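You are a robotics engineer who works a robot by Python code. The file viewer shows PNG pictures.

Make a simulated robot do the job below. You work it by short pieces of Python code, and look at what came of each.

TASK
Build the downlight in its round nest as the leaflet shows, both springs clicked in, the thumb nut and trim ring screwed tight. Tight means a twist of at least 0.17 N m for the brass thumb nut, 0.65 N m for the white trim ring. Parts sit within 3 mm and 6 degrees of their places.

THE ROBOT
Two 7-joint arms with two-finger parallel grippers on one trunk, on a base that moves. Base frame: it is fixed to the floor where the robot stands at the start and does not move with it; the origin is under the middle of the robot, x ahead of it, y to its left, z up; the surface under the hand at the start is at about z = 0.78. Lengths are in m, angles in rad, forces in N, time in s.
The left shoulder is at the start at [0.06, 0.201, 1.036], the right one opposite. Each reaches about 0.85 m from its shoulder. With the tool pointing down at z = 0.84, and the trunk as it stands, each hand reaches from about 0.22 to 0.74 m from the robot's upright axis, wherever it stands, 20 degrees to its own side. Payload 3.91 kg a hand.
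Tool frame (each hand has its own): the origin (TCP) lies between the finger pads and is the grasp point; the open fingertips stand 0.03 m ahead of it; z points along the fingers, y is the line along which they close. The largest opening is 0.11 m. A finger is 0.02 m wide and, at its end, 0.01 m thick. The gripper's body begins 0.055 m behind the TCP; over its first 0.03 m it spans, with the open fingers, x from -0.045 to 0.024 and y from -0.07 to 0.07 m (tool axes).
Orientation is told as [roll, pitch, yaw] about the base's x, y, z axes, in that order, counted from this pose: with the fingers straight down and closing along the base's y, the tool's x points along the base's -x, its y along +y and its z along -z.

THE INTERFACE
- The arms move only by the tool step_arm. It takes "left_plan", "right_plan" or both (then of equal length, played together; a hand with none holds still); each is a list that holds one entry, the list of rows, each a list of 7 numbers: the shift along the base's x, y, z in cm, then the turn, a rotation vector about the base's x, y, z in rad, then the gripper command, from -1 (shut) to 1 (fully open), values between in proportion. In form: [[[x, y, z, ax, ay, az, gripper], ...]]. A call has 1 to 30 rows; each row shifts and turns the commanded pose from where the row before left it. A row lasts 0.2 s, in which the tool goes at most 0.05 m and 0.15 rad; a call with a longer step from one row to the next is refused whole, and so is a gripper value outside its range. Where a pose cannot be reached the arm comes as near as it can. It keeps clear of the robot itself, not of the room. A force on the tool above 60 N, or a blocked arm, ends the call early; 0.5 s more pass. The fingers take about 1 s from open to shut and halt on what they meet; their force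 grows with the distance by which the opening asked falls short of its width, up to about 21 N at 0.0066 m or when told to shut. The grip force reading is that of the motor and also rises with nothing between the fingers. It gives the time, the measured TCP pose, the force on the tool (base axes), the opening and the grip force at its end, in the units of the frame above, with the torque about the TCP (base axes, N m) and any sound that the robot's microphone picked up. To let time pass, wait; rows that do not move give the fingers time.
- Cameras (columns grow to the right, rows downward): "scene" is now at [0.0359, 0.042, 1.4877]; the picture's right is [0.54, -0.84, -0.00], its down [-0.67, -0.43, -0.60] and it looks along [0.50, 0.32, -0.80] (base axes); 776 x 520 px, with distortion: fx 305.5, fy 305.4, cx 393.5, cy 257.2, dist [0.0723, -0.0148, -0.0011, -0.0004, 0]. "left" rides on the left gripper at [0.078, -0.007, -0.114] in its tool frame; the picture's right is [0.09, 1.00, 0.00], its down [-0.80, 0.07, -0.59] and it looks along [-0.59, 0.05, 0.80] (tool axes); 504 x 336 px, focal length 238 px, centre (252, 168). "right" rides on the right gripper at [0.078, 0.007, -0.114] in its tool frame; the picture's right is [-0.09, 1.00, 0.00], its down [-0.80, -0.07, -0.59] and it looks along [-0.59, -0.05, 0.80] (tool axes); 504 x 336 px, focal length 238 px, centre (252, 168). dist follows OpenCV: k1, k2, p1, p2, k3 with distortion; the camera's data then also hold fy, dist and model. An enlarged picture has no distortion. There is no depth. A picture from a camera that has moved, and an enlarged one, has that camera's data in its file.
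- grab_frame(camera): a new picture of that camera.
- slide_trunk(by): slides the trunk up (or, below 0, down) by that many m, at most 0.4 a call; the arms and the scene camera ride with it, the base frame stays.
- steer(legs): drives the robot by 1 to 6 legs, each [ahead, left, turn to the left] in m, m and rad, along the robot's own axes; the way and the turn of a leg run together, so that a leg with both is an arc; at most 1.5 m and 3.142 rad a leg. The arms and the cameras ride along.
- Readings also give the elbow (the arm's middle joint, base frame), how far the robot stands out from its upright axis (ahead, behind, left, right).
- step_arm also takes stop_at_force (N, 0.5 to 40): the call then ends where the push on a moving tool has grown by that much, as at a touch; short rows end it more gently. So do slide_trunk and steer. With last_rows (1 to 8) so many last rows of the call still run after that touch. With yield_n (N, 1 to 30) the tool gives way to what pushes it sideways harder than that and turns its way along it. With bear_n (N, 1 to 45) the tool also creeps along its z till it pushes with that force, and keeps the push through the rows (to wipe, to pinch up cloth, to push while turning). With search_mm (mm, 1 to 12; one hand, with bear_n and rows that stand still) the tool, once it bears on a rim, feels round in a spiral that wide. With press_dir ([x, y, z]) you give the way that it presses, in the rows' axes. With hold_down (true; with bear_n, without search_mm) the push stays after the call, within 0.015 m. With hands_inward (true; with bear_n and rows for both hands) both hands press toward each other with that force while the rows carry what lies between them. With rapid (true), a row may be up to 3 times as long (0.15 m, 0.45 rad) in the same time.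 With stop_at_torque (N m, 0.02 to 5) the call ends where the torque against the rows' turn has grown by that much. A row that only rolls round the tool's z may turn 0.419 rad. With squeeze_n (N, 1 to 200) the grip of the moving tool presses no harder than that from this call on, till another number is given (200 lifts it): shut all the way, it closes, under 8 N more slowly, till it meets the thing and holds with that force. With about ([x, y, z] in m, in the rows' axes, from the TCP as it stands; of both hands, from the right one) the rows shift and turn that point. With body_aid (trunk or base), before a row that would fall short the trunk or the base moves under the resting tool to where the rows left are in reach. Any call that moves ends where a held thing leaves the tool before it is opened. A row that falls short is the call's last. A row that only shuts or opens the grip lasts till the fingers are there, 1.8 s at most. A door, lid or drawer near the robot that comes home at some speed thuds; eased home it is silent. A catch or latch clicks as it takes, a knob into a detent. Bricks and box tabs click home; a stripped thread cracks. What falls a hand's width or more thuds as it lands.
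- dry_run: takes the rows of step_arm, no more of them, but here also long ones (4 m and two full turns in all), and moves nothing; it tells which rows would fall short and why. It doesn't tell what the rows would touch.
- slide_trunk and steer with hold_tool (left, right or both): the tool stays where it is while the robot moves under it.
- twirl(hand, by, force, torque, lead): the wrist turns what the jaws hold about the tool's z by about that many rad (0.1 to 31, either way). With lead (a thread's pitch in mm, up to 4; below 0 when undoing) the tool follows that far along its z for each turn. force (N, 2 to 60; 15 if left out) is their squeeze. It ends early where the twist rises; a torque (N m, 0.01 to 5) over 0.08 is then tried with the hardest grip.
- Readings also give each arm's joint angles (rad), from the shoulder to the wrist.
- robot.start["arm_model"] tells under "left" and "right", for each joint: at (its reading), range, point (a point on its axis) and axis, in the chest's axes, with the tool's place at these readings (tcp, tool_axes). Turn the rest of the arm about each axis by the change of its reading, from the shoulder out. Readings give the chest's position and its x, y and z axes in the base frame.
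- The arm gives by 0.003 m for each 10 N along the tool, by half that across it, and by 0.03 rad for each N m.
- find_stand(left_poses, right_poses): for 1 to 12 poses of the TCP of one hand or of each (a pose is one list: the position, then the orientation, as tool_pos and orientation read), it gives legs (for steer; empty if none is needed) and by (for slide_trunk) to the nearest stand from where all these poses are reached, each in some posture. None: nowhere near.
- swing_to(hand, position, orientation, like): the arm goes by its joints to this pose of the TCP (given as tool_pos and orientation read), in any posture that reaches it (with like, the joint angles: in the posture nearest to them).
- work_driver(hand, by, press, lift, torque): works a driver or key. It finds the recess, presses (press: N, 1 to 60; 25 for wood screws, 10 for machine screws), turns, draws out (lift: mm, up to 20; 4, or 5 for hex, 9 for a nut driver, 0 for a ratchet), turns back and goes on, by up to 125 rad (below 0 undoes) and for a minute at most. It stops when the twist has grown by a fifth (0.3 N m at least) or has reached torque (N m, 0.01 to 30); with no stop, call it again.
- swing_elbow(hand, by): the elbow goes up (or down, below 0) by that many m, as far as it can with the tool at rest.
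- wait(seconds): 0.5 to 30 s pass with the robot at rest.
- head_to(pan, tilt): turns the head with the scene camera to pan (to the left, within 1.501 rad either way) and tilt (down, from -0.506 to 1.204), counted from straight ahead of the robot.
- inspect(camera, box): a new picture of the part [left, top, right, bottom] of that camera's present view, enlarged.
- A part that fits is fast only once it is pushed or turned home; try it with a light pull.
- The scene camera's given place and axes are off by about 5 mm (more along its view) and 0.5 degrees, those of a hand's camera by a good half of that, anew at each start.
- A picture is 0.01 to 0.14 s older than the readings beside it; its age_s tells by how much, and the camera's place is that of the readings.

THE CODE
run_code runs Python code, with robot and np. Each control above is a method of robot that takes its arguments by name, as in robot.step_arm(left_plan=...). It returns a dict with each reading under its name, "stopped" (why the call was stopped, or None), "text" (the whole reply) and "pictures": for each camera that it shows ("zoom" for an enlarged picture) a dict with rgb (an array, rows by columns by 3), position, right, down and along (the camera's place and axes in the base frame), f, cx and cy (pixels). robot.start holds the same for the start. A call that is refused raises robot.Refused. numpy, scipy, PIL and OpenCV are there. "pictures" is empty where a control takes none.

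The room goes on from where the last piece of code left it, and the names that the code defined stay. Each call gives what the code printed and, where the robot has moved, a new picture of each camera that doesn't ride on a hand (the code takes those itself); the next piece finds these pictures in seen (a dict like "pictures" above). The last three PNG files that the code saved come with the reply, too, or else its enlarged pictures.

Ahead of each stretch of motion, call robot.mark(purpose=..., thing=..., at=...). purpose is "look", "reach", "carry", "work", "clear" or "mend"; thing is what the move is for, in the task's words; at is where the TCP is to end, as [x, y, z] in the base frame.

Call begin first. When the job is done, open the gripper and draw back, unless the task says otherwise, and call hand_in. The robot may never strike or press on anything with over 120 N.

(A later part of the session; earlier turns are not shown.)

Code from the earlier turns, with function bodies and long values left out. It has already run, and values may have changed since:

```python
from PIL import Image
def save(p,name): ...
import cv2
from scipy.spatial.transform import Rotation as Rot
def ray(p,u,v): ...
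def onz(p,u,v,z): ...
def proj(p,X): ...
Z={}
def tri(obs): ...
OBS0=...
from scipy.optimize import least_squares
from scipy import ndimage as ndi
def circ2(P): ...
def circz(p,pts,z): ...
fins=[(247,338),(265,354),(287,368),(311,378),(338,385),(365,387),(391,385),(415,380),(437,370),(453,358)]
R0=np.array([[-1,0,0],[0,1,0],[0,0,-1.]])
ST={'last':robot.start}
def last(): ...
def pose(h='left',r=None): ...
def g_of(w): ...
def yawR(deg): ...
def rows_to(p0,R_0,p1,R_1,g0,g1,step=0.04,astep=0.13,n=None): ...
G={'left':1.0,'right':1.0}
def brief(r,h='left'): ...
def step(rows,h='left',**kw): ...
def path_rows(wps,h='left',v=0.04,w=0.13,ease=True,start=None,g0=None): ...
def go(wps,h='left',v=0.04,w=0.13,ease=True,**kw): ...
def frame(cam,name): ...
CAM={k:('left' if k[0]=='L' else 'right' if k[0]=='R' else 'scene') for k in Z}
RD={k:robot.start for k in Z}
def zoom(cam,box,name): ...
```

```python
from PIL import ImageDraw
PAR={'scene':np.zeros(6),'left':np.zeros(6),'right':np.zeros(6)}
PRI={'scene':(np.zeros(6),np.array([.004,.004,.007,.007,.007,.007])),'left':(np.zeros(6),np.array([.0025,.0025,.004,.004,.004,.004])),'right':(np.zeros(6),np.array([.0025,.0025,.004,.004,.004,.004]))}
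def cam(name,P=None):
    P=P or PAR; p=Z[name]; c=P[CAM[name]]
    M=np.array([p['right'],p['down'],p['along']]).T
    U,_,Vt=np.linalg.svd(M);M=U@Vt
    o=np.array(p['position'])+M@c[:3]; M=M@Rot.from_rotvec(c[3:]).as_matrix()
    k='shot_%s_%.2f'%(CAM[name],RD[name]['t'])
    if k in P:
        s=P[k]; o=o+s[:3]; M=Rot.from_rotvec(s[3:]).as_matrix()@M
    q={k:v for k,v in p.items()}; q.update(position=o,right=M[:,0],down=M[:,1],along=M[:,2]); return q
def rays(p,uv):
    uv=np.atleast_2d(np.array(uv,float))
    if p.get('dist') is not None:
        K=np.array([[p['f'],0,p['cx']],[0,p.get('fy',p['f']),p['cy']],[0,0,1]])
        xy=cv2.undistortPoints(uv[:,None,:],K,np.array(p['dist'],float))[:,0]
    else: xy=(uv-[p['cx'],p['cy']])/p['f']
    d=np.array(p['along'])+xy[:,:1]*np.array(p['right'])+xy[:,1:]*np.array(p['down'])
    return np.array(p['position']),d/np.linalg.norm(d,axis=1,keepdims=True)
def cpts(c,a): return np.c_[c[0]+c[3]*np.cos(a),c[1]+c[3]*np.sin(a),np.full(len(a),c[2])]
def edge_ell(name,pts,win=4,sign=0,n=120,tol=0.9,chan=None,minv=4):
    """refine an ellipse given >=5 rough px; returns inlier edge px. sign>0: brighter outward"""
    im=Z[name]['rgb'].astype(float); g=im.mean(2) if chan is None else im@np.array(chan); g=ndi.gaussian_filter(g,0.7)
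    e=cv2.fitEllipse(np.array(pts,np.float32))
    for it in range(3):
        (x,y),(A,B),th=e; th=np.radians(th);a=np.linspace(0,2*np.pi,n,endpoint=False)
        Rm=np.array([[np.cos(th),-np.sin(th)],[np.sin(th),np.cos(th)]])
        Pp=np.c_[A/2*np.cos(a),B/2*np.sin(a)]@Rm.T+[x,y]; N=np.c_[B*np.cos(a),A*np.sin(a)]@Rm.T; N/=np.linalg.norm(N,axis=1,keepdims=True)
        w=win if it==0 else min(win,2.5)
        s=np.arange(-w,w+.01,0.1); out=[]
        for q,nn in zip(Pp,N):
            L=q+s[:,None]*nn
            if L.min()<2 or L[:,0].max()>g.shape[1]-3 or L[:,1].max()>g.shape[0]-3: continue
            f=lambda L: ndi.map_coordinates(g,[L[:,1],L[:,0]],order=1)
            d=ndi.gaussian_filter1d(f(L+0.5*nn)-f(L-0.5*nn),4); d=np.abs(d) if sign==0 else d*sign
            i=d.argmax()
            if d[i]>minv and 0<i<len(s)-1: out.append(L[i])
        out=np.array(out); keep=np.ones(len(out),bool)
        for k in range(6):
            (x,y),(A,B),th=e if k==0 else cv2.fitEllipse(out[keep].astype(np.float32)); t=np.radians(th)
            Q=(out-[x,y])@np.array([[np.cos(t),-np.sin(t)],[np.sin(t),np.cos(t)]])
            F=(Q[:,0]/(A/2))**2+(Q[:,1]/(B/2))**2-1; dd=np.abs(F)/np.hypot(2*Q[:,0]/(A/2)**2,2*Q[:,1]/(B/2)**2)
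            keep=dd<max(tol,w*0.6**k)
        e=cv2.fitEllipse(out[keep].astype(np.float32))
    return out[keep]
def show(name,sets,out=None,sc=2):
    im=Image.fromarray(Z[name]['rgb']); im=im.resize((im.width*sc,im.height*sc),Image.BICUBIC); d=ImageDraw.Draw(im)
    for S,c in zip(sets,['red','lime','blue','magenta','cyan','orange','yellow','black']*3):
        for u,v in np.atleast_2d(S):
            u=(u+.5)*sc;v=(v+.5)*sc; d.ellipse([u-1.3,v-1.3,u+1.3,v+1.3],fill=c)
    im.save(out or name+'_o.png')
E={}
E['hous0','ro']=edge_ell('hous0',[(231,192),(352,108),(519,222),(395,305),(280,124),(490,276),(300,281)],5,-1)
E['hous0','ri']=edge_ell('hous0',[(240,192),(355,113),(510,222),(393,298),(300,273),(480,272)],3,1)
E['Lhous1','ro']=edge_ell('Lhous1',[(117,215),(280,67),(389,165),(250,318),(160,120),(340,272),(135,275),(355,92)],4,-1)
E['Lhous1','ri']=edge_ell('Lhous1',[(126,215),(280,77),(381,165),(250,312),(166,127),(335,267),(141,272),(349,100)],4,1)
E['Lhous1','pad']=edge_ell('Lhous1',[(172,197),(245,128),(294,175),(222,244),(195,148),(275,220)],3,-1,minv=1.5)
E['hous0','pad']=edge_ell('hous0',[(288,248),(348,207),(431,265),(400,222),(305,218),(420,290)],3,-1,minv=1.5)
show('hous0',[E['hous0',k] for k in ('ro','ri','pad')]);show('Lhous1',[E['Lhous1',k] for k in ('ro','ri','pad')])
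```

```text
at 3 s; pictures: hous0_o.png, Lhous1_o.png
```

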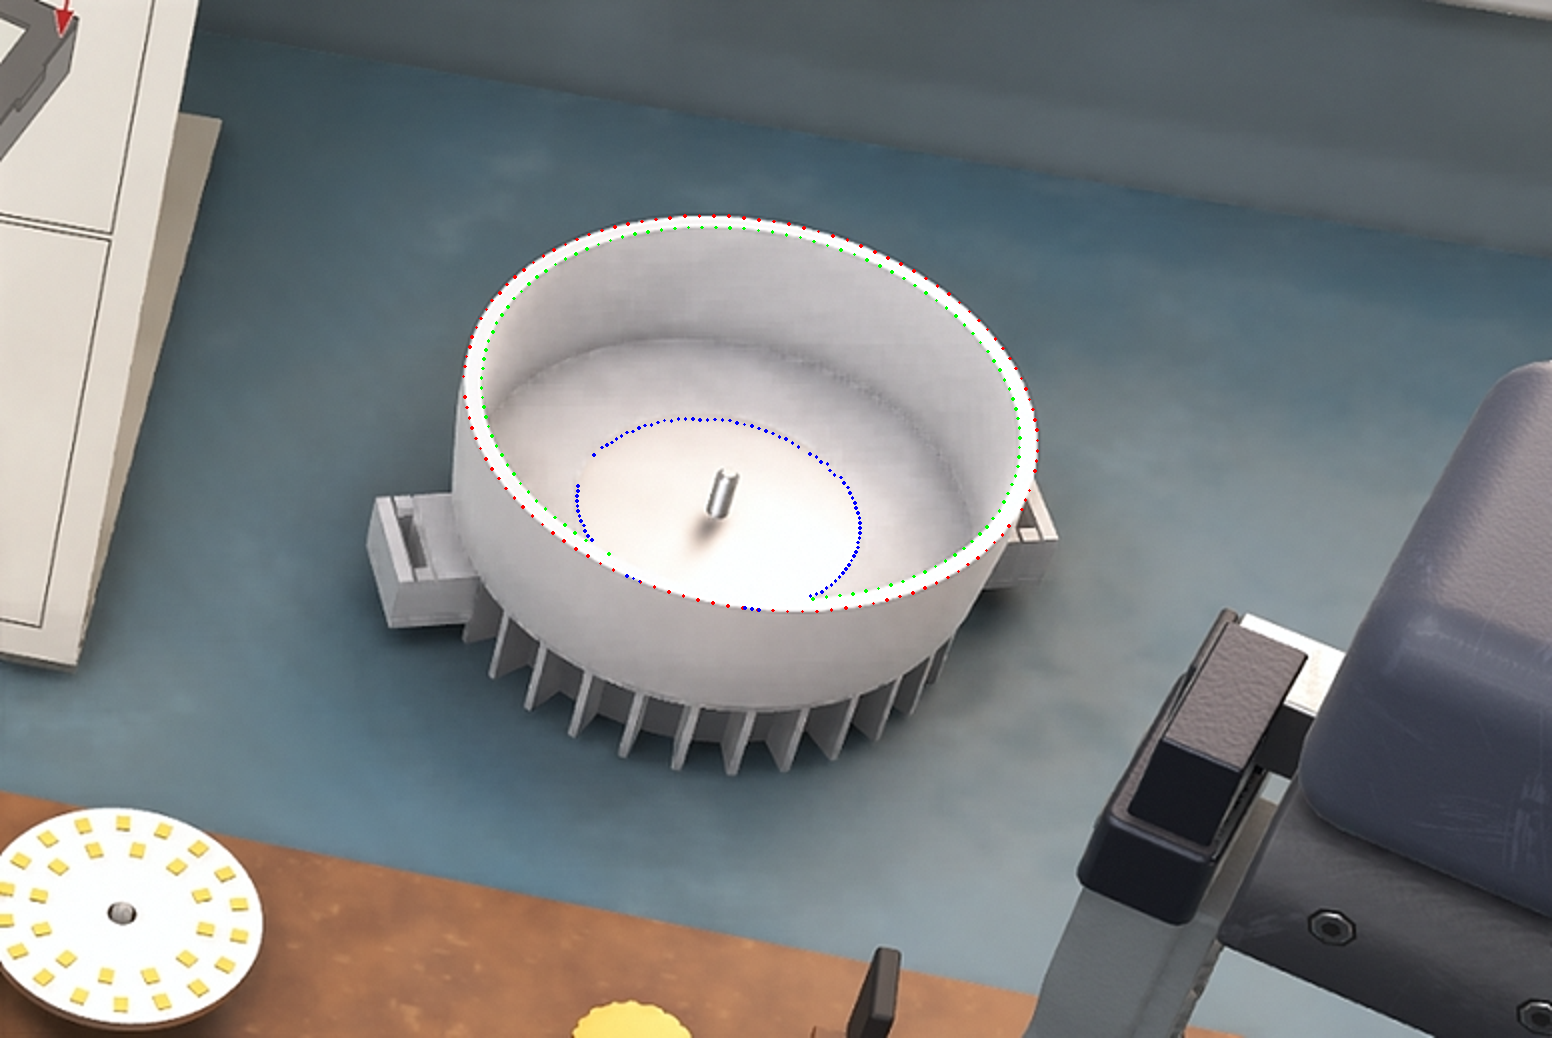

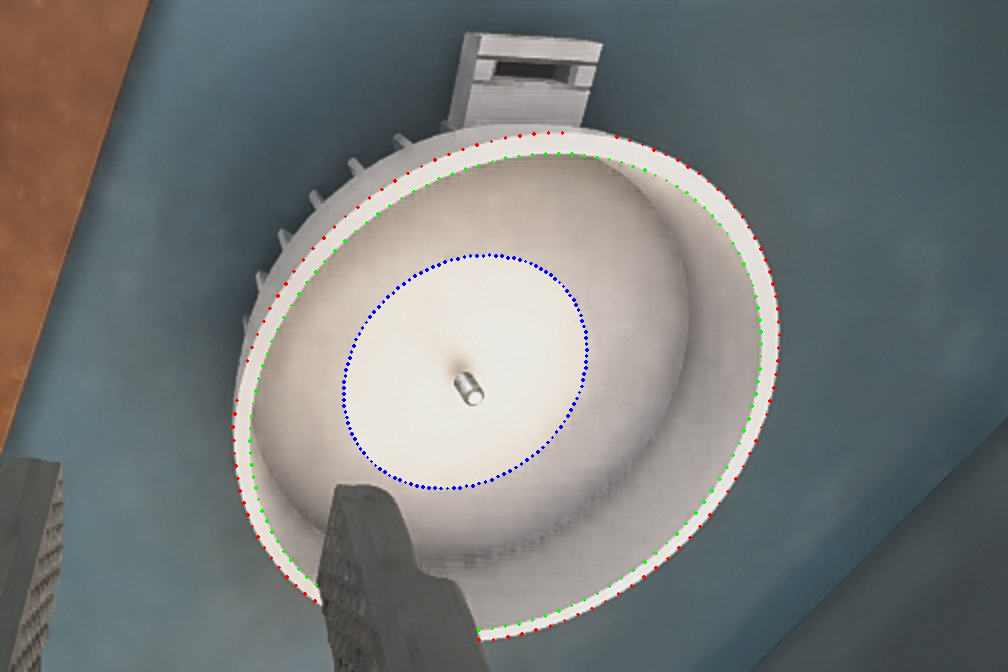

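```python
E['rings0','To']=edge_ell('rings0',[(120,370),(275,246),(397,345),(245,470),(160,290),(360,415),(150,437)],5,-1)
E['rings0','Ti']=edge_ell('rings0',[(153,365),(272,270),(364,347),(248,440),(190,298),(335,402),(180,418)],4,1)
E['Lrings0','To']=edge_ell('Lrings0',[(184,132),(295,21),(358,85),(243,198),(222,56),(322,163),(200,180)],4,-1)
E['Lrings0','Ti']=edge_ell('Lrings0',[(204,131),(290,48),(336,97),(250,179),(235,73),(308,153)],4,1)
E['rings0','Ro']=edge_ell('rings0',[(415,172),(510,245),(460,112),(590,212),(445,225),(428,136)],4,-1)
E['rings0','Ri']=edge_ell('rings0',[(457,186),(512,146),(566,187),(512,229),(473,157),(551,216)],3,1)
E['Lrings0','Ro']=edge_ell('Lrings0',[(128,278),(180,236),(172,317),(212,302),(140,305),(145,248)],3,-1)
E['Lrings0','Ri']=edge_ell('Lrings0',[(146,273),(176,248),(202,269),(172,294),(155,256),(194,286)],3,1)
E['diff1','Do']=edge_ell('diff1',[(124,290),(385,96),(595,250),(325,439),(200,155),(530,375),(180,395),(530,137)],6,-1)
E['diff1','Di']=edge_ell('diff1',[(147,288),(385,111),(572,250),(328,422),(215,165),(515,360),(198,380)],6,1,minv=2)
E['Lrings0','Do']=edge_ell('Lrings0',[(384,240),(338,205),(290,221),(272,242),(362,280),(330,297)],3,-1)
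E['tray0','Bo']=edge_ell('tray0',[(99,182),(160,135),(228,187),(165,234),(118,148),(210,221)],3,-1)
E['Ltray0','Bo']=edge_ell('Ltray0',[(286,200),(340,156),(399,200),(345,243),(302,169),(385,230)],3,-1)
show('rings0',[E['rings0',k] for k in ('To','Ti','Ro','Ri')]);show('Lrings0',[E['Lrings0',k] for k in ('To','Ti','Ro','Ri','Do')]);show('diff1',[E['diff1',k] for k in ('Do','Di')],sc=1)
```

```text
at 3 s; pictures: rings0_o.png, Lrings0_o.png, diff1_o.png
```

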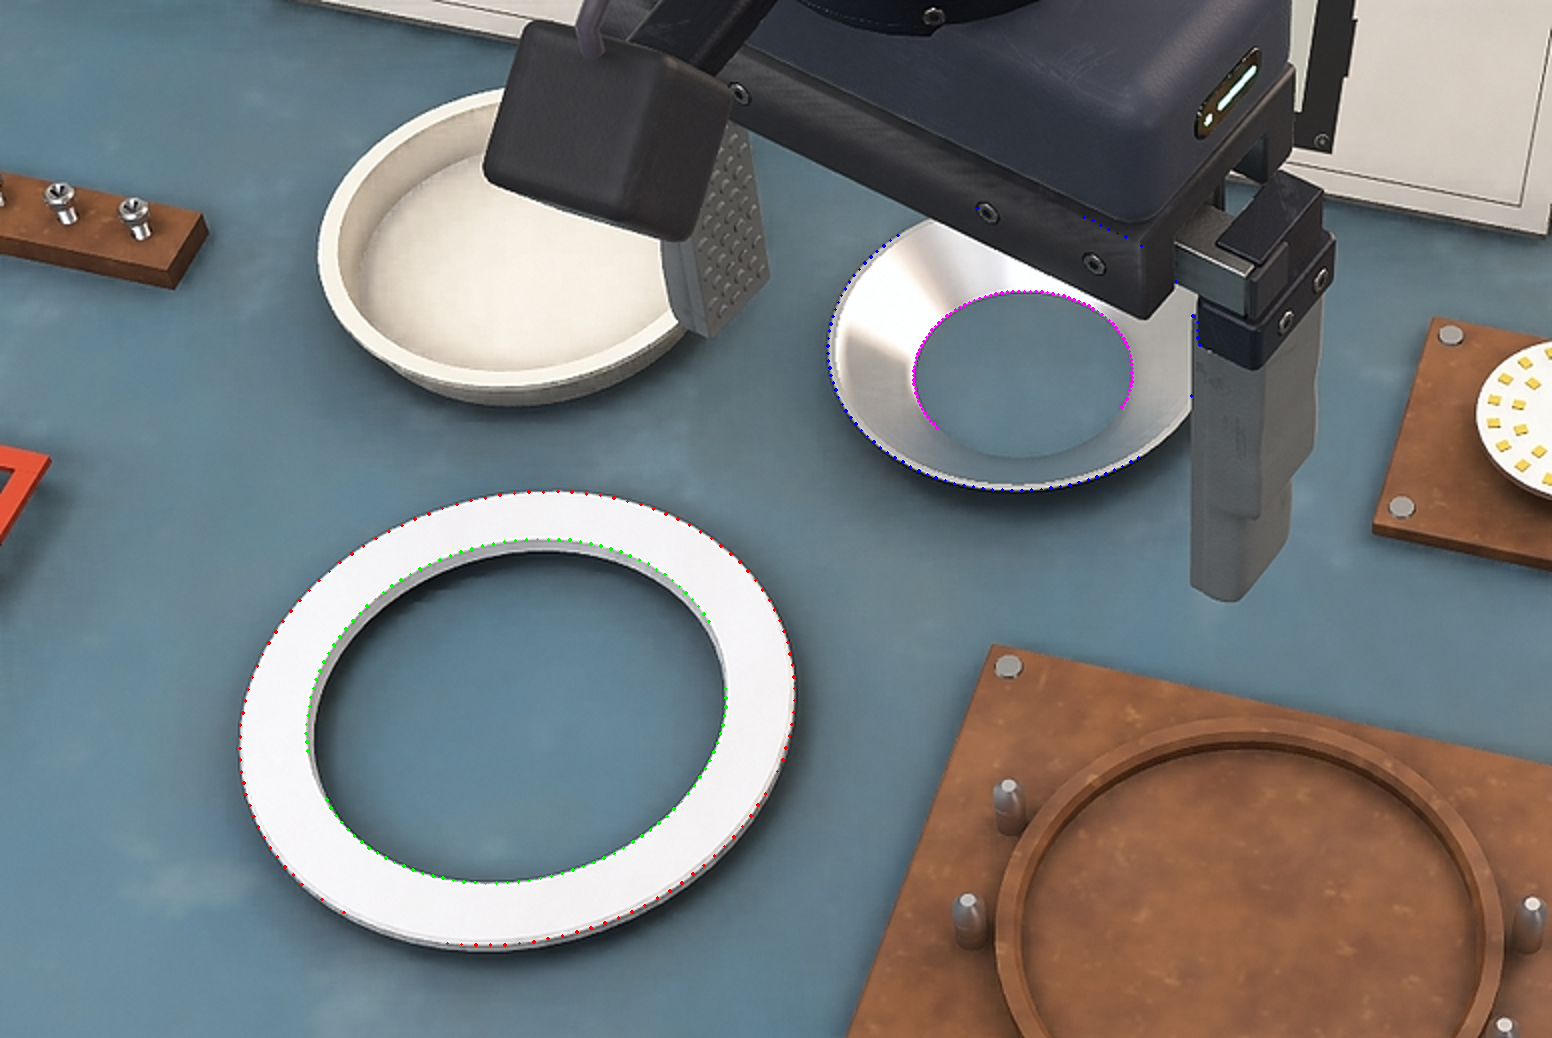

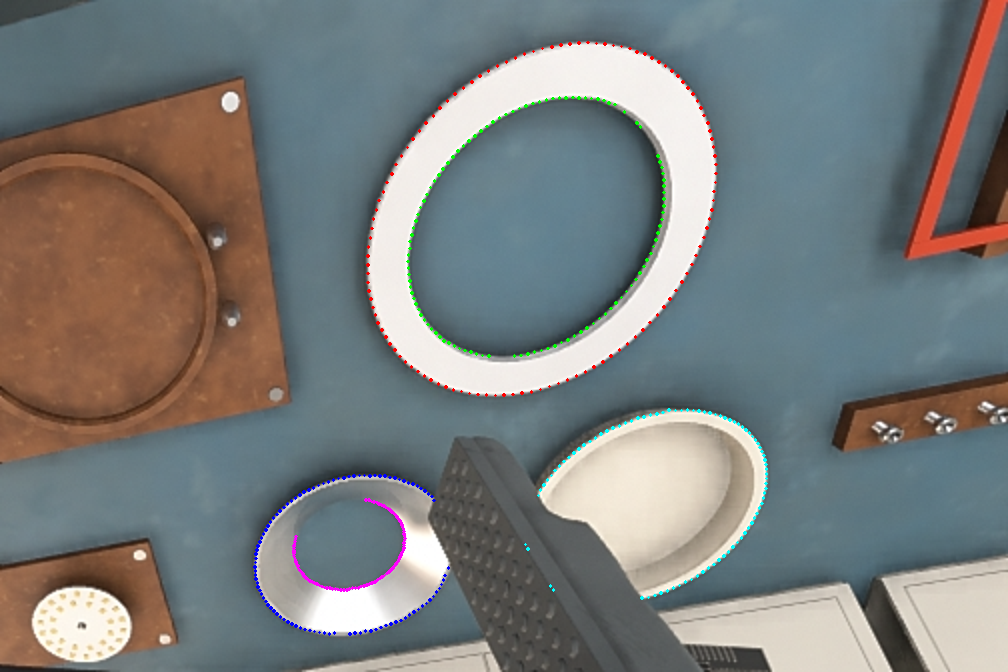

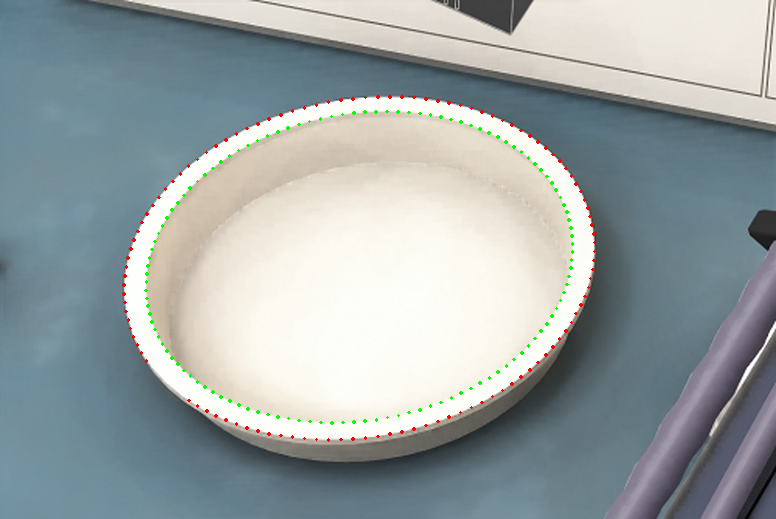

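```python
PT={}  # name -> (fn, [(pic,(u,v),sigma_mm)])
CI={}  # name -> (fn, [(pic,pts,sigma_mm)])
def par(k,v,sig=None):
    PAR[k]=np.atleast_1d(np.array(v,float))
    if sig is not None: PRI[k]=(PAR[k].copy(),np.atleast_1d(np.array(sig,float)))
def addpt(name,obs,fn=None,sig=0.4):
    if name not in PT:
        if fn is None:
            par(name,tri([(cam(p),uv) for p,uv in obs])[0]); fn=(lambda n:lambda P:P[n])(name)
        PT[name]=(fn,[])
    PT[name][1].extend([(p,uv,sig) for p,uv in obs])
def addci(name,obs,fn=None,sig=0.3):
    if name not in CI: CI[name]=(fn,[])
    CI[name][1].extend([(p,np.array(uv,float)+0.5,sig) for p,uv in obs])
def resid(P,verbose=False):
    out=[];C={}
    def c(n):
        if n not in C: C[n]=cam(n,P)
        return C[n]
    for k,(m,s) in PRI.items(): out.append((P[k]-m)/s)
    for k,(fn,obs) in PT.items():
        X=np.array(fn(P),float);e=[]
        for p,uv,s in obs:
            q=c(p);o,d=rays(q,np.array(uv)+0.5);d=d[0];v=X-o;v=v-d*(v@d)
            out.append(v*1000/s);e.append((p,round(float(np.linalg.norm(v))*1000,2)))
        if verbose: print(k,X,e)
    for k,(fn,obs) in CI.items():
        cc=np.array(fn(P),float);e=[]
        for p,uv,s in obs:
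            o,d=rays(c(p),uv);X=o+d*((cc[2]-o[2])/d[:,2:]);rr=(np.linalg.norm(X[:,:2]-cc[:2],axis=1)-cc[3])*1000
            e.append((p,round(float(np.sqrt(np.mean(rr**2))),2))); out.append(np.clip(rr,-50,50)/s*np.sqrt(min(1,8/len(rr))))
        if verbose: print(k,cc,e)
    return np.concatenate(out)
def solve(verbose=True):
    used={p for fn,obs in list(PT.values())+list(CI.values()) for p,_,_ in obs}
    for p in used:
        k='shot_%s_%.2f'%(CAM[p],RD[p]['t'])
        if k not in PAR: par(k,np.zeros(6),[.0004]*3+[.0012]*3)
    ks=list(PAR);sz=np.cumsum([0]+[len(PAR[k]) for k in ks])
    un=lambda x:{k:x[sz[i]:sz[i+1]] for i,k in enumerate(ks)}
    s=least_squares(lambda x:resid(un(x)),np.concatenate([PAR[k] for k in ks]),loss='soft_l1',f_scale=2,x_scale=0.001,max_nfev=25)
    PAR.update({k:v.copy() for k,v in un(s.x).items()})
    sd=np.sqrt(np.diag(np.linalg.pinv(s.jac.T@s.jac))); global SD; SD=un(sd)
    if verbose: resid(PAR,True)
    print('cost',s.cost)
    for k in ('scene','left','right'): print(k,PAR[k]*1000,'sd',(SD[k]*1000).round(1))
def loc(P,k,a,b,z):
    x,y,t=P[k]; return np.array([x+a*np.cos(t)-b*np.sin(t),y+a*np.sin(t)+b*np.cos(t),z])
par('N',[0.39,0.25,np.radians(18.4)]); par('Ns',[0.064,0.082,0.792]); par('Np',[0.018,0.0675,0.81])
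for k,(sa,sb) in dict(FL=(1,1),FR=(1,-1),NL=(-1,1),NR=(-1,-1)).items():
    addpt('s'+k,OBS0['s'+k],(lambda sa,sb:lambda P:loc(P,'N',sa*P['Ns'][0],sb*P['Ns'][1],P['Ns'][2]))(sa,sb))
    addpt('p'+k,OBS0['p'+k],(lambda sa,sb:lambda P:loc(P,'N',sa*P['Np'][0],sb*P['Np'][1],P['Np'][2]))(sa,sb),0.5)
addpt('nut',OBS0['nut']+[('Ltray1',(254,67))])
for k in ('tFL','tNL'): addpt(k,OBS0[k])
addpt('tNR',[('Rtray0',(34,200)),('Lspr1',(125,295))])
par('H0',[0.748,0.198,np.radians(36)]); par('Hd',[0.84,0.06,0.056,0.81,0.03,0.825])
addci('Hro',[(p,E[p,'ro']) for p in ('hous0','Lhous1')],lambda P:[*P['H0'][:2],P['Hd'][0],P['Hd'][1]])
addci('Hri',[(p,E[p,'ri']) for p in ('hous0','Lhous1')],lambda P:[*P['H0'][:2],P['Hd'][0],P['Hd'][2]])
addci('Hpad',[(p,E[p,'pad']) for p in ('hous0','Lhous1')],lambda P:[*P['H0'][:2],P['Hd'][3],P['Hd'][4]])
addpt('stud0',[('Lstud1',(254.5,190)),('hous0',(364,236))],lambda P:[*P['H0'][:2],P['Hd'][5]])
par('T0',[0.348,0.447,0.795,0.072,0.055])
addci('To',[(p,E[p,'To']) for p in ('rings0','Lrings0')],lambda P:P['T0'][:4],0.7)
addci('Ti',[(p,E[p,'Ti']) for p in ('rings0',)],lambda P:P['T0'][[0,1,2,4]],0.5)
par('F0',[0.523,0.405,0.80,0.054,0.783,0.032])
addci('Ro',[(p,E[p,'Ro']) for p in ('rings0','Lrings0')],lambda P:P['F0'][:4],0.6)
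addci('Ri',[(p,E[p,'Ri']) for p in ('rings0','Lrings0')],lambda P:P['F0'][[0,1,4,5]],0.5)
par('D0',[0.483,0.553,0.80,0.06,0.055])
addci('Do',[(p,E[p,'Do']) for p in ('diff1','Lrings0')],lambda P:P['D0'][:4],0.5)
addci('Di',[(p,E[p,'Di']) for p in ('diff1',)],lambda P:P['D0'][[0,1,2,4]],0.5)
par('B0',[0.589,0.259,0.795,0.028])
addci('Bo',[(p,E[p,'Bo']) for p in ('tray0','Ltray0')],lambda P:P['B0'][:4],0.4)
import time;t0=time.time();solve();print(time.time()-t0)
print(PAR['N'],np.degrees(PAR['N'][2]),PAR['Ns'],PAR['Np'],SD['N'],SD['H0'],SD['Hd'])
for k in PAR:
    if k.startswith('shot'): print(k,PAR[k]*1000)
```

```text
sFL [0.4255 0.3473 0.7923] [('nest0', 0.27), ('Lnest0', 0.39), ('Rnest0', 0.3)]
pFL [0.3851 0.3188 0.8096] [('nest0', 0.04), ('Lnest0', 0.65), ('Rnest0', 0.54)]
sFR [0.4761 0.1902 0.7923] [('nest0', 0.29), ('Lnest0', 0.27), ('Rnest0', 0.27)]
pFR [0.4267 0.1898 0.8096] [('nest0', 0.32), ('Lnest0', 0.23), ('Rnest0', 0.23)]
sNL [0.3021 0.3076 0.7923] [('nest0', 0.26), ('Lnest0', 0.31)]
pNL [0.3515 0.308  0.8096] [('nest0', 0.13), ('Lnest0', 0.19), ('Rnest0', 0.25)]
sNR [0.3527 0.1504 0.7923] [('nest0', 0.12), ('Lnest0', 0.06), ('Rnest0', 0.27)]
pNR [0.3931 0.1789 0.8096] [('nest0', 0.25), ('Lnest0', 0.09), ('Rnest0', 0.32)]
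nut [0.6023 0.1536 0.8005] [('tray0', 0.09), ('Ltray0', 0.21), ('Rtray0', 0.21), ('Ltray1', 0.02)]
tFL [0.5928 0.3074 0.7906] [('tray0', 0.13), ('Ltray0', 0.06), ('Rtray0', 0.08)]
tNL [0.5308 0.287  0.7901] [('tray0', 0.02), ('Ltray0', 0.14), ('Rtray0', 0.16)]
tNR [0.6176 0.0165 0.7904] [('Rtray0', 0.04), ('Lspr1', 0.04)]
stud0 [0.7451 0.2    0.82  ] [('Lstud1', 0.08), ('hous0', 0.15)]
Hro [0.7451 0.2    0.8399 0.0608] [('hous0', 0.11), ('Lhous1', 0.1)]
Hri [0.7451 0.2    0.8399 0.0571] [('hous0', 0.13), ('Lhous1', 0.12)]
Hpad [0.7451 0.2    0.8077 0.0306] [('hous0', 0.56), ('Lhous1', 0.29)]
To [0.3425 0.447  0.7971 0.0724] [('rings0', 0.4), ('Lrings0', 0.16)]
Ti [0.3425 0.447  0.7971 0.0551] [('rings0', 0.23)]
Ro [0.5146 0.4048 0.803  0.0542] [('rings0', 1.46), ('Lrings0', 0.51)]
Ri [0.5146 0.4048 0.7897 0.0313] [('rings0', 0.46), ('Lrings0', 0.25)]
Do [0.4718 0.5509 0.8029 0.0602] [('diff1', 0.07), ('Lrings0', 0.29)]
Di [0.4718 0.5509 0.8029 0.0546] [('diff1', 0.06)]
Bo [0.5743 0.2563 0.8048 0.0289] [('tray0', 0.11), ('Ltray0', 0.13)]
cost 58.33978978405553
scene [ 0.4525  2.5335  0.4108 -0.0098 -4.605  -2.5106] sd [2.1 2.  3.  2.  2.2 2.5]
left [-1.2804  0.6112 -1.7817  0.5365 -4.0727 -0.4704] sd [2.  1.6 2.2 2.  2.6 2.5]
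right [-0.2181 -0.2695  0.4062  0.6198 -2.4533 -0.8399] sd [1.4 1.7 2.3 2.7 2.8 2.7]
2.2708868980407715
[0.3891 0.2489 0.3116] 17.855900852562367 [0.0648 0.0826 0.7923] [0.0176 0.0678 0.8096] [0.0014 0.0017 0.0029] [0.0021 0.0018 0.    ] [0.0027 0.0003 0.0003 0.0028 0.0002 0.0028]
shot_right_0.00 [-0.0036 -0.0053 -0.0074 -0.2096  0.0743 -0.0649]
shot_left_3.30 [-0.0436  0.037   0.007   0.0923  0.2278 -0.0366]
shot_scene_0.00 [ 0.0063 -0.013   0.0001  0.2012 -0.1757  0.0485]
shot_left_0.00 [ 0.0605 -0.0179  0.0159 -0.1618 -0.1853 -0.1231]
shot_scene_3.30 [-0.0196 -0.0007 -0.0156 -0.1507  0.2082  0.087 ]
at 3 s; pictures: none, as the robot has not moved
```

```python
zoom('left',[150,110,276,200],'LfA1')
zoom('left',[255,115,381,205],'LfB1')
zoom('right',[90,110,250,220],'RfA1')
def toolM(r=None,h='left'):
    p,R=pose(h,r); return p,R.as_matrix()@R0
def t2w(x,r=None,h='left'):
    p,M=toolM(r,h); return p+np.atleast_2d(x)@M.T
def w2t(X,r=None,h='left'):
    p,M=toolM(r,h); return (np.array(X)-p)@M
w=last()['left_gripper_width']
for n,s in (('LfA1',-1),('LfB1',1)):
    print(proj(cam(n),t2w([[0.01,s*w/2,0.03],[0,s*w/2,0.03],[-0.01,s*w/2,0.03],[0.01,s*w/2,0],[-0.01,s*w/2,0]])))
```

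```text
[[292.2892  31.8765]
 [291.6272  82.2686]
 [291.0117 129.1264]
 [272.5825 117.3676]
 [272.7047 223.8451]]
[[153.5627  32.9089]
 [143.8224  81.9515]
 [134.7568 127.5968]
 [179.4631 120.5729]
 [155.4758 223.759 ]]
at 3 s; pictures: LfA1.png, LfB1.png, RfA1.png
```

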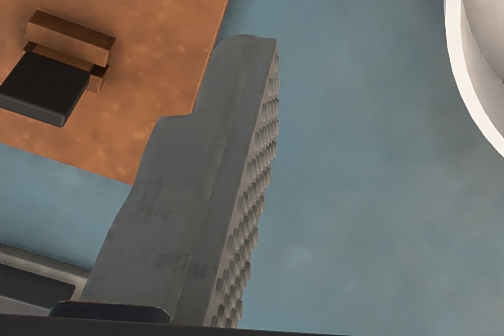

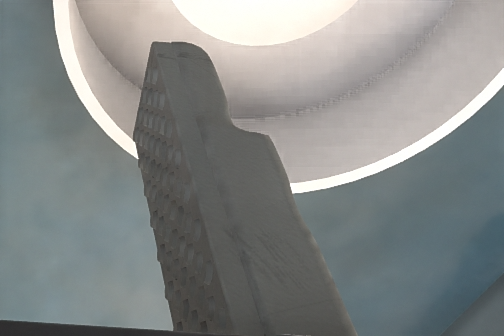

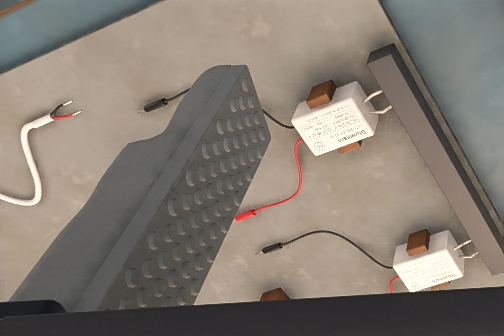

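```python
def crops(items,out,half=20,sc=8,cols=4,gain=1.0):
    n=len(items);rows=(n+cols-1)//cols;W=2*half*sc
    sheet=Image.new('RGB',(min(n,cols)*(W+4),rows*(W+4)),'white')
    for i,(name,(u,v)) in enumerate(items):
        u=int(round(u));v=int(round(v))
        im=Image.fromarray(np.clip(Z[name]['rgb']*float(gain),0,255).astype(np.uint8)).crop((u-half,v-half,u+half,v+half)).resize((W,W),Image.BICUBIC);d=ImageDraw.Draw(im)
        c=(half+.5)*sc
        for k in range(-half,half+1,5):
            d.line([c+k*sc,0,c+k*sc,6],fill='yellow');d.line([0,c+k*sc,6,c+k*sc],fill='yellow')
        d.line([c-5,c,c+5,c],fill='red');d.line([c,c-5,c,c+5],fill='red');d.text((10,10),f'{name} {u},{v}',fill='red')
        sheet.paste(im,((i%cols)*(W+4),(i//cols)*(W+4)))
    sheet.save(out)
crops([('LfA1',(277,39)),('LfA1',(277,135)),('LfB1',(152,42)),('LfB1',(133,136)),('Lnest0',(106,255)),('Lnest0',(113,322)),('Lrings0',(228,218)),('Lrings0',(215,258))],'c.png',gain=1.6)
```

```text
at 3 s; pictures: c.png
```

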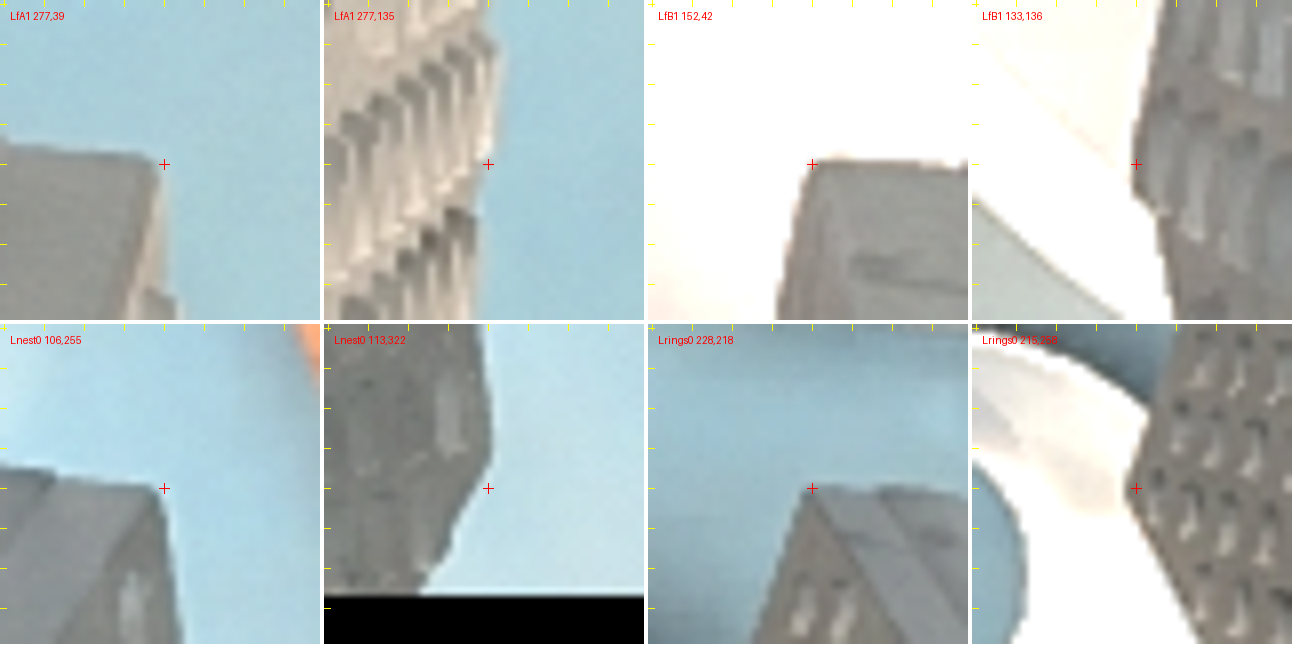

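```python
par('fing',[0.01,0.001,0.03],[0.0007,0.001,0.0005])
def addfing(pic,uv,sx,sy):
    r=RD[pic];w=r['left_gripper_width'];k='shot_left_%.2f'%r['t'];o=np.array(Z[pic]['position'])
    def fn(P):
        X=t2w([sx*P['fing'][0],sy*(w/2+P['fing'][1]),P['fing'][2]],r)[0]
        if k in P: X=o+P[k][:3]+Rot.from_rotvec(P[k][3:]).apply(X-o)
        return X
    addpt('f_%s_%d_%d'%(pic,sx,sy),[(pic,uv)],fn,0.3)
addfing('LfA1',(276,38.3),1,-1);addfing('LfB1',(151.8,41.3),1,1);addfing('LfB1',(132.3,139),-1,1)
addfing('Lnest0',(105.5,254.7),1,-1);addfing('Lnest0',(113.7,319),-1,-1);addfing('Lrings0',(227,217.6),1,1);addfing('Lrings0',(213.5,258.5),-1,1)
solve();print(PAR['fing'],PAR['N'],PAR['Ns'],PAR['Np'],SD['N'],SD['H0'])
for n,o in dict(earLN=[('Lear1',(175,57)),('hous0',(199,291))],earLF=[('Lear1',(364,68)),('hous0',(188,248))],earLNb=[('Lear1',(150,51)),('hous0',(193.5,314))]).items():
    X,e=tri([(cam(p),uv) for p,uv in o]);print(n,X,e,np.linalg.norm(X[:2]-PAR['H0'][:2]),np.degrees(np.arctan2(*(X[:2]-PAR['H0'][:2])[::-1]))-90)
print('fins',[ (z,circz(cam('hous0'),fins,z)) for z in (0.783,0.786)])
```

```text
code17:44: RuntimeWarning: invalid value encountered in sqrt
  sd=np.sqrt(np.diag(np.linalg.pinv(s.jac.T@s.jac))); global SD; SD=un(sd)
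sFL [0.4257 0.3482 0.7897] [('nest0', 0.25), ('Lnest0', 0.4), ('Rnest0', 0.27)]
pFL [0.3852 0.3197 0.807 ] [('nest0', 0.03), ('Lnest0', 0.66), ('Rnest0', 0.56)]
sFR [0.4764 0.1907 0.7897] [('nest0', 0.28), ('Lnest0', 0.28), ('Rnest0', 0.28)]
pFR [0.4269 0.1903 0.807 ] [('nest0', 0.32), ('Lnest0', 0.24), ('Rnest0', 0.21)]
sNL [0.3021 0.3085 0.7897] [('nest0', 0.28), ('Lnest0', 0.29)]
pNL [0.3516 0.3089 0.807 ] [('nest0', 0.15), ('Lnest0', 0.21), ('Rnest0', 0.28)]
sNR [0.3527 0.1509 0.7897] [('nest0', 0.12), ('Lnest0', 0.03), ('Rnest0', 0.28)]
pNR [0.3932 0.1795 0.807 ] [('nest0', 0.25), ('Lnest0', 0.06), ('Rnest0', 0.31)]
nut [0.6028 0.154  0.798 ] [('tray0', 0.09), ('Ltray0', 0.21), ('Rtray0', 0.2), ('Ltray1', 0.05)]
tFL [0.5933 0.3081 0.7881] [('tray0', 0.12), ('Ltray0', 0.06), ('Rtray0', 0.07)]
tNL [0.5312 0.2877 0.7876] [('tray0', 0.01), ('Ltray0', 0.14), ('Rtray0', 0.16)]
tNR [0.6179 0.0166 0.788 ] [('Rtray0', 0.02), ('Lspr1', 0.02)]
stud0 [0.7459 0.2004 0.8174] [('Lstud1', 0.08), ('hous0', 0.15)]
f_LfA1_1_-1 [0.6633 0.1542 0.8933] [('LfA1', 0.73)]
f_LfB1_1_1 [0.7015 0.1821 0.8934] [('LfB1', 0.74)]
f_LfB1_-1_1 [0.7132 0.1661 0.8935] [('LfB1', 1.37)]
f_Lnest0_1_-1 [0.3321 0.2306 1.0169] [('Lnest0', 0.4)]
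f_Lnest0_-1_-1 [0.3519 0.2305 1.0168] [('Lnest0', 0.29)]
f_Lrings0_1_1 [0.3322 0.3425 1.0168] [('Lrings0', 0.42)]
f_Lrings0_-1_1 [0.352  0.3424 1.0167] [('Lrings0', 0.86)]
Hro [0.7459 0.2004 0.8374 0.0609] [('hous0', 0.11), ('Lhous1', 0.1)]
Hri [0.7459 0.2004 0.8374 0.0572] [('hous0', 0.13), ('Lhous1', 0.12)]
Hpad [0.7459 0.2004 0.8051 0.0307] [('hous0', 0.57), ('Lhous1', 0.29)]
To [0.3427 0.4481 0.7943 0.0725] [('rings0', 0.4), ('Lrings0', 0.17)]
Ti [0.3427 0.4481 0.7943 0.0552] [('rings0', 0.24)]
Ro [0.5149 0.4057 0.8005 0.0543] [('rings0', 1.46), ('Lrings0', 0.51)]
Ri [0.5149 0.4057 0.7872 0.0314] [('rings0', 0.46), ('Lrings0', 0.25)]
Do [0.4724 0.5523 0.8    0.0604] [('diff1', 0.06), ('Lrings0', 0.29)]
Di [0.4724 0.5523 0.8    0.0548] [('diff1', 0.06)]
Bo [0.5748 0.2569 0.8023 0.029 ] [('tray0', 0.12), ('Ltray0', 0.13)]
cost 76.29286250931986
scene [-0.3429  3.4585  1.1647 -0.1243 -4.2369 -2.2532] sd [1.6 1.7 1.9 1.9 1.9 2. ]
left [-0.2582 -0.663  -0.2438  0.5249 -5.1581 -0.1498] sd [0.4 0.5 1.2 2.  2.2 1.8]
right [-0.0032 -1.1051  1.6946  1.1293 -2.6836 -0.8188] sd [1.4 1.5 1.6 2.7 2.7 2.3]
[0.0099 0.001  0.0299] [0.3892 0.2496 0.3112] [0.0649 0.0827 0.7897] [0.0177 0.0679 0.807 ] [0.0007 0.0006 0.0021] [0.0008 0.0007    nan]
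earLN [0.6902 0.2509 0.8037] [0.2, 0.2] 0.0751670741151745 47.83018534162292
earLF [0.7105 0.2666 0.8047] [0.0, 0.0] 0.07509342248058141 28.205741844042933
earLNb [0.6904 0.2511 0.7889] [0.3, 0.3] 0.07516920547976755 47.61424182910636
fins [(0.783, array([0.7442, 0.1998, 0.0555, 0.0001])), (0.786, array([0.7411, 0.1991, 0.0553, 0.0001]))]
at 3 s; pictures: none, as the robot has not moved
```

```python
for n in ('Lnest0','Lrings0','L1','LfA1','LfB1'):
    p=Z[n];r=RD[n];_,M=toolM(r)
    print(n,w2t(p['position'],r),p['right']@M,p['down']@M,p['along']@M,p['f'],p['cx'],p['cy'],p['age_s'])
for k,(fn,obs) in PT.items():
    if k.startswith('f_'): print(k,proj(cam(obs[0][0]),fn(PAR))[0]-0.5,obs[0][1])
```

```text
Lnest0 [ 0.0781 -0.0071 -0.1126] [0.088  0.9961 0.0001] [-0.8001  0.0707 -0.5956] [-0.5934  0.0523  0.8033] 570.6 304.8 379.2 0.028
Lrings0 [ 0.0781 -0.0071 -0.1126] [0.088  0.9961 0.0001] [-0.8001  0.0707 -0.5956] [-0.5934  0.0523  0.8033] 399.4 80.6 282.2 0.028
L1 [ 0.0778 -0.0079 -0.1138] [ 0.0844  0.9964 -0.0008] [-0.8012  0.0675 -0.5944] [-0.5923  0.0509  0.8041] 237.7 252.0 168.0 0.024
LfA1 [ 0.0778 -0.0079 -0.1138] [ 0.0844  0.9964 -0.0008] [-0.8012  0.0675 -0.5944] [-0.5923  0.0509  0.8041] 887.6 397.6 216.5 0.024
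LfB1 [ 0.0778 -0.0079 -0.1138] [ 0.0844  0.9964 -0.0008] [-0.8012  0.0675 -0.5944] [-0.5923  0.0509  0.8041] 887.6 5.6 197.9 0.024
f_LfA1_1_-1 [279.8515  36.6391] (276, 38.3)
f_LfB1_1_1 [155.0421  38.5153] (151.8, 41.3)
f_LfB1_-1_1 [136.1664 132.8632] (132.3, 139)
f_Lnest0_1_-1 [104.2687 255.5818] (105.5, 254.7)
f_Lnest0_-1_-1 [112.7159 319.358 ] (113.7, 319)
f_Lrings0_1_1 [226.2485 218.4235] (227, 217.6)
f_Lrings0_-1_1 [212.1724 260.0939] (213.5, 258.5)
at 3 s; pictures: none, as the robot has not moved
```

```python
a5=np.radians(5);tl=np.arctan2(0.5952,0.8036)
CT_M=np.array([[np.sin(a5),np.cos(a5),0],[-np.cos(tl)*np.cos(a5),np.cos(tl)*np.sin(a5),-np.sin(tl)],[-np.sin(tl)*np.cos(a5),np.sin(tl)*np.sin(a5),np.cos(tl)]]).T
CT_p=np.array([0.078,-0.0069,-0.1138])
def tool_from_cam(p):
    M=np.array([p['right'],p['down'],p['along']]).T;U,_,Vt=np.linalg.svd(M);M=U@Vt
    Mt=M@CT_M.T; return np.array(p['position'])-Mt@CT_p,Mt
LOG=[]
def chk(name=None):
    p=robot.grab_frame(camera='left')['pictures']['left']
    if name: save(p,name+'.png'); Z[name]=p; CAM[name]='left'; RD[name]=last()
    q,Mt=tool_from_cam(p);e=Rot.from_matrix(Mt@R0).as_euler('xyz')
    r=last();print('cam-tool',q,np.degrees(e).round(2),'| read-cam',((np.array(r['left_tool_pos'])-q)*1000).round(1),np.degrees(np.array(r['left_orientation'])-e).round(2),'| cmd-cam',((CMD['p']-q)*1000).round(1),np.degrees(CMD['R'].as_euler('xyz')-e).round(2))
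    LOG.append((r['t'],q,e,np.array(r['left_tool_pos']),np.array(r['left_orientation']),CMD['p'].copy()))
    return q,Rot.from_matrix(Mt@R0)
q,Mt=tool_from_cam(Z['Lnest0'])
print(q,np.degrees(Rot.from_matrix(Mt@R0).as_euler('xyz')))
CMD={'p':np.array([0.690,0.160,0.925]),'R':yawR(-54)}
def step(rows,h='left',**kw):
    r=robot.step_arm(**{h+'_plan':[rows]},**kw); ST['last']=r; G[h]=rows[-1][6]; brief(r,h)
    if h=='left':
        for w in rows: CMD['p']=CMD['p']+np.array(w[:3])/100; CMD['R']=Rot.from_rotvec(w[3:6])*CMD['R']
    return r
def go(wps,v=0.04,w=0.13,ease=True,start=None,**kw):
    if start is None:
        q,Mt=tool_from_cam(robot.grab_frame(camera='left')['pictures']['left']); start=(q,Rot.from_matrix(Mt@R0))
    CMD['p'],CMD['R']=np.array(start[0]),start[1]
    rows=path_rows(wps,'left',v,w,ease,start=start)
    for i in range(0,len(rows),30):
        r=step(rows[i:i+30],'left',**kw)
        if r['stopped']: break
    return r
def grip(wd,**kw): return step([[0,0,0,0,0,0,g_of(wd)]],**kw)
chk()
u=np.array([np.cos(np.radians(38)),np.sin(np.radians(38))])
gp=PAR['H0'][:2]-0.059*u
robot.mark(purpose='reach',thing='downlight housing',at=[*map(float,gp),0.842])
r=go([((*gp,0.885),yawR(-52),0.028),((*gp,0.842),None,None)],v=0.02)
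chk('L2')
```

```text
[0.3419 0.2864 1.0454] [-0.0596  0.141  -0.0106]
cam-tool [0.6874 0.1595 0.9233] [  0.21  -0.17 -54.07] | read-cam [0.8 0.7 0. ] [-0.04 -0.06  0.15] | cmd-cam [2.6 0.5 1.7] [-0.21  0.17  0.07]
t 5.0 pos [0.7021, 0.1637, 0.8411] ori [ -0.2   0.1 -51.7] F [0.3, 0.0, 0.3] M [0.01, 0.04, -0.02] w 0.0277 gf 0.1 stopped: None
   > left joints allow a turn about the tool's z of: [2.269, -3.84]
cam-tool [0.7006 0.1639 0.8426] [ -0.21  -0.   -51.72] | read-cam [ 1.5 -0.2 -1.5] [-0.02  0.06 -0.02] | cmd-cam [-1.2  0.2 -0.6] [ 0.21  0.   -0.28]
at 5 s; pictures: scene, L2.png
```

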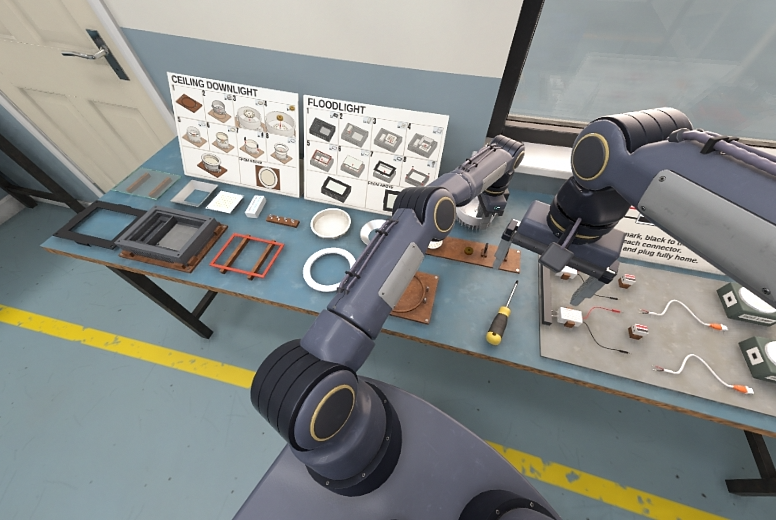

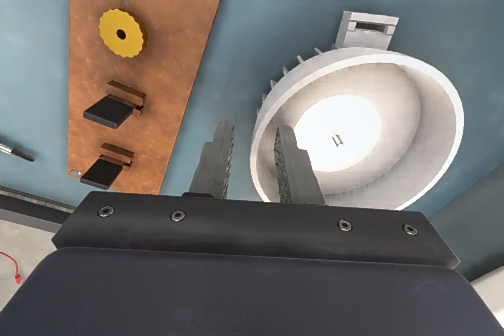

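```python
def edge_circ(name,c,win=4,sign=0,n=160,arc=None,minv=4,chan=None,tol=0.25):
    """edges near projected horizontal circle c; robust fit in the plane"""
    p=cam(name);im=Z[name]['rgb'].astype(float); g=im.mean(2) if chan is None else im@np.array(chan); g=ndi.gaussian_filter(g,0.7)
    c=np.array(c,float)
    a=np.linspace(0,2*np.pi,n,endpoint=False) if arc is None else np.radians(np.linspace(*arc,n))
    for it in range(2):
        Pp=proj(p,cpts(c,a))-0.5;T=proj(p,cpts(c,a+1e-3))-0.5-Pp;N=np.c_[T[:,1],-T[:,0]];N/=np.linalg.norm(N,axis=1,keepdims=True)
        O=proj(p,cpts(c+[0,0,0,1e-3],a))-0.5-Pp;N*=np.sign((N*O).sum(1))[:,None]
        w=win if it==0 else min(win,2.5);s=np.arange(-w,w+.01,0.1);out=[]
        for q,nn in zip(Pp,N):
            L=q+s[:,None]*nn
            if L.min()<2 or L[:,0].max()>g.shape[1]-3 or L[:,1].max()>g.shape[0]-3: continue
            f=lambda L: ndi.map_coordinates(g,[L[:,1],L[:,0]],order=1)
            d=ndi.gaussian_filter1d(f(L+0.5*nn)-f(L-0.5*nn),4); d=np.abs(d) if sign==0 else d*sign
            i=d.argmax()
            if d[i]>minv and 0<i<len(s)-1: out.append(L[i])
        out=np.array(out);o,d=rays(p,out+0.5);X=(o+d*((c[2]-o[2])/d[:,2:]))[:,:2]
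        fr=lambda x:(np.linalg.norm(X-x[:2],axis=1)-x[2])*1000
        x=least_squares(fr,c[[0,1,3]],loss='cauchy',f_scale=0.4 if it==0 else 0.15).x;c[[0,1,3]]=x
        keep=np.abs(fr(x))<tol
    return out[keep],c
def zoom_at(camn,X,half,name):
    p=robot.grab_frame(camera=camn)['pictures'][camn];u,v=proj(p,X)[0];H,W=p['rgb'].shape[:2]
    hw=half*1.5;u=np.clip(u,hw,W-hw);v=np.clip(v,half,H-half)
    return zoom(camn,[u-hw,v-half,u+hw,v+half],name)
zoom('left',[240,30,480,215],'Lhous2')
for k,sg in (('Hro',-1),('Hri',1)):
    e,c=edge_circ('Lhous2',CI[k][0](PAR),4,sg);print(k,len(e),c);addci(k,[('Lhous2',e)])
zoom_at('left',PT['stud0'][0](PAR),28,'Lstud2');zoom_at('left',PAR['nut'],32,'Lnut2');zoom('left',[325,0,409,56],'Lear2')
zoom('left',[55,72,175,195],'Lspr2');zoom('left',[205,105,305,170],'Lf2')
crops([('Lstud2',proj(cam('Lstud2'),PT['stud0'][0](PAR))[0]),('Lnut2',proj(cam('Lnut2'),PAR['nut'])[0]),('Lspr2',proj(cam('Lspr2'),PAR['tNR'])[0])],'c.png',half=30,sc=6)
def big(name,sc=3,gain=1.0,box=None,out=None):
    im=Image.fromarray(np.clip(Z[name]['rgb']*float(gain),0,255).astype(np.uint8));box=box or (0,0,im.width,im.height)
    im=im.crop(box);im=im.resize((im.width*sc,im.height*sc),Image.BICUBIC);im.save(out or name+'_b.png')
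big('Lspr2',3,1.7);big('Lear2',2)
```

```text
Hro 111 [0.7469 0.2006 0.8374 0.061 ]
Hri 115 [0.7468 0.2006 0.8374 0.0574]
at 5 s; pictures: c.png, Lspr2_b.png, Lear2_b.png
```

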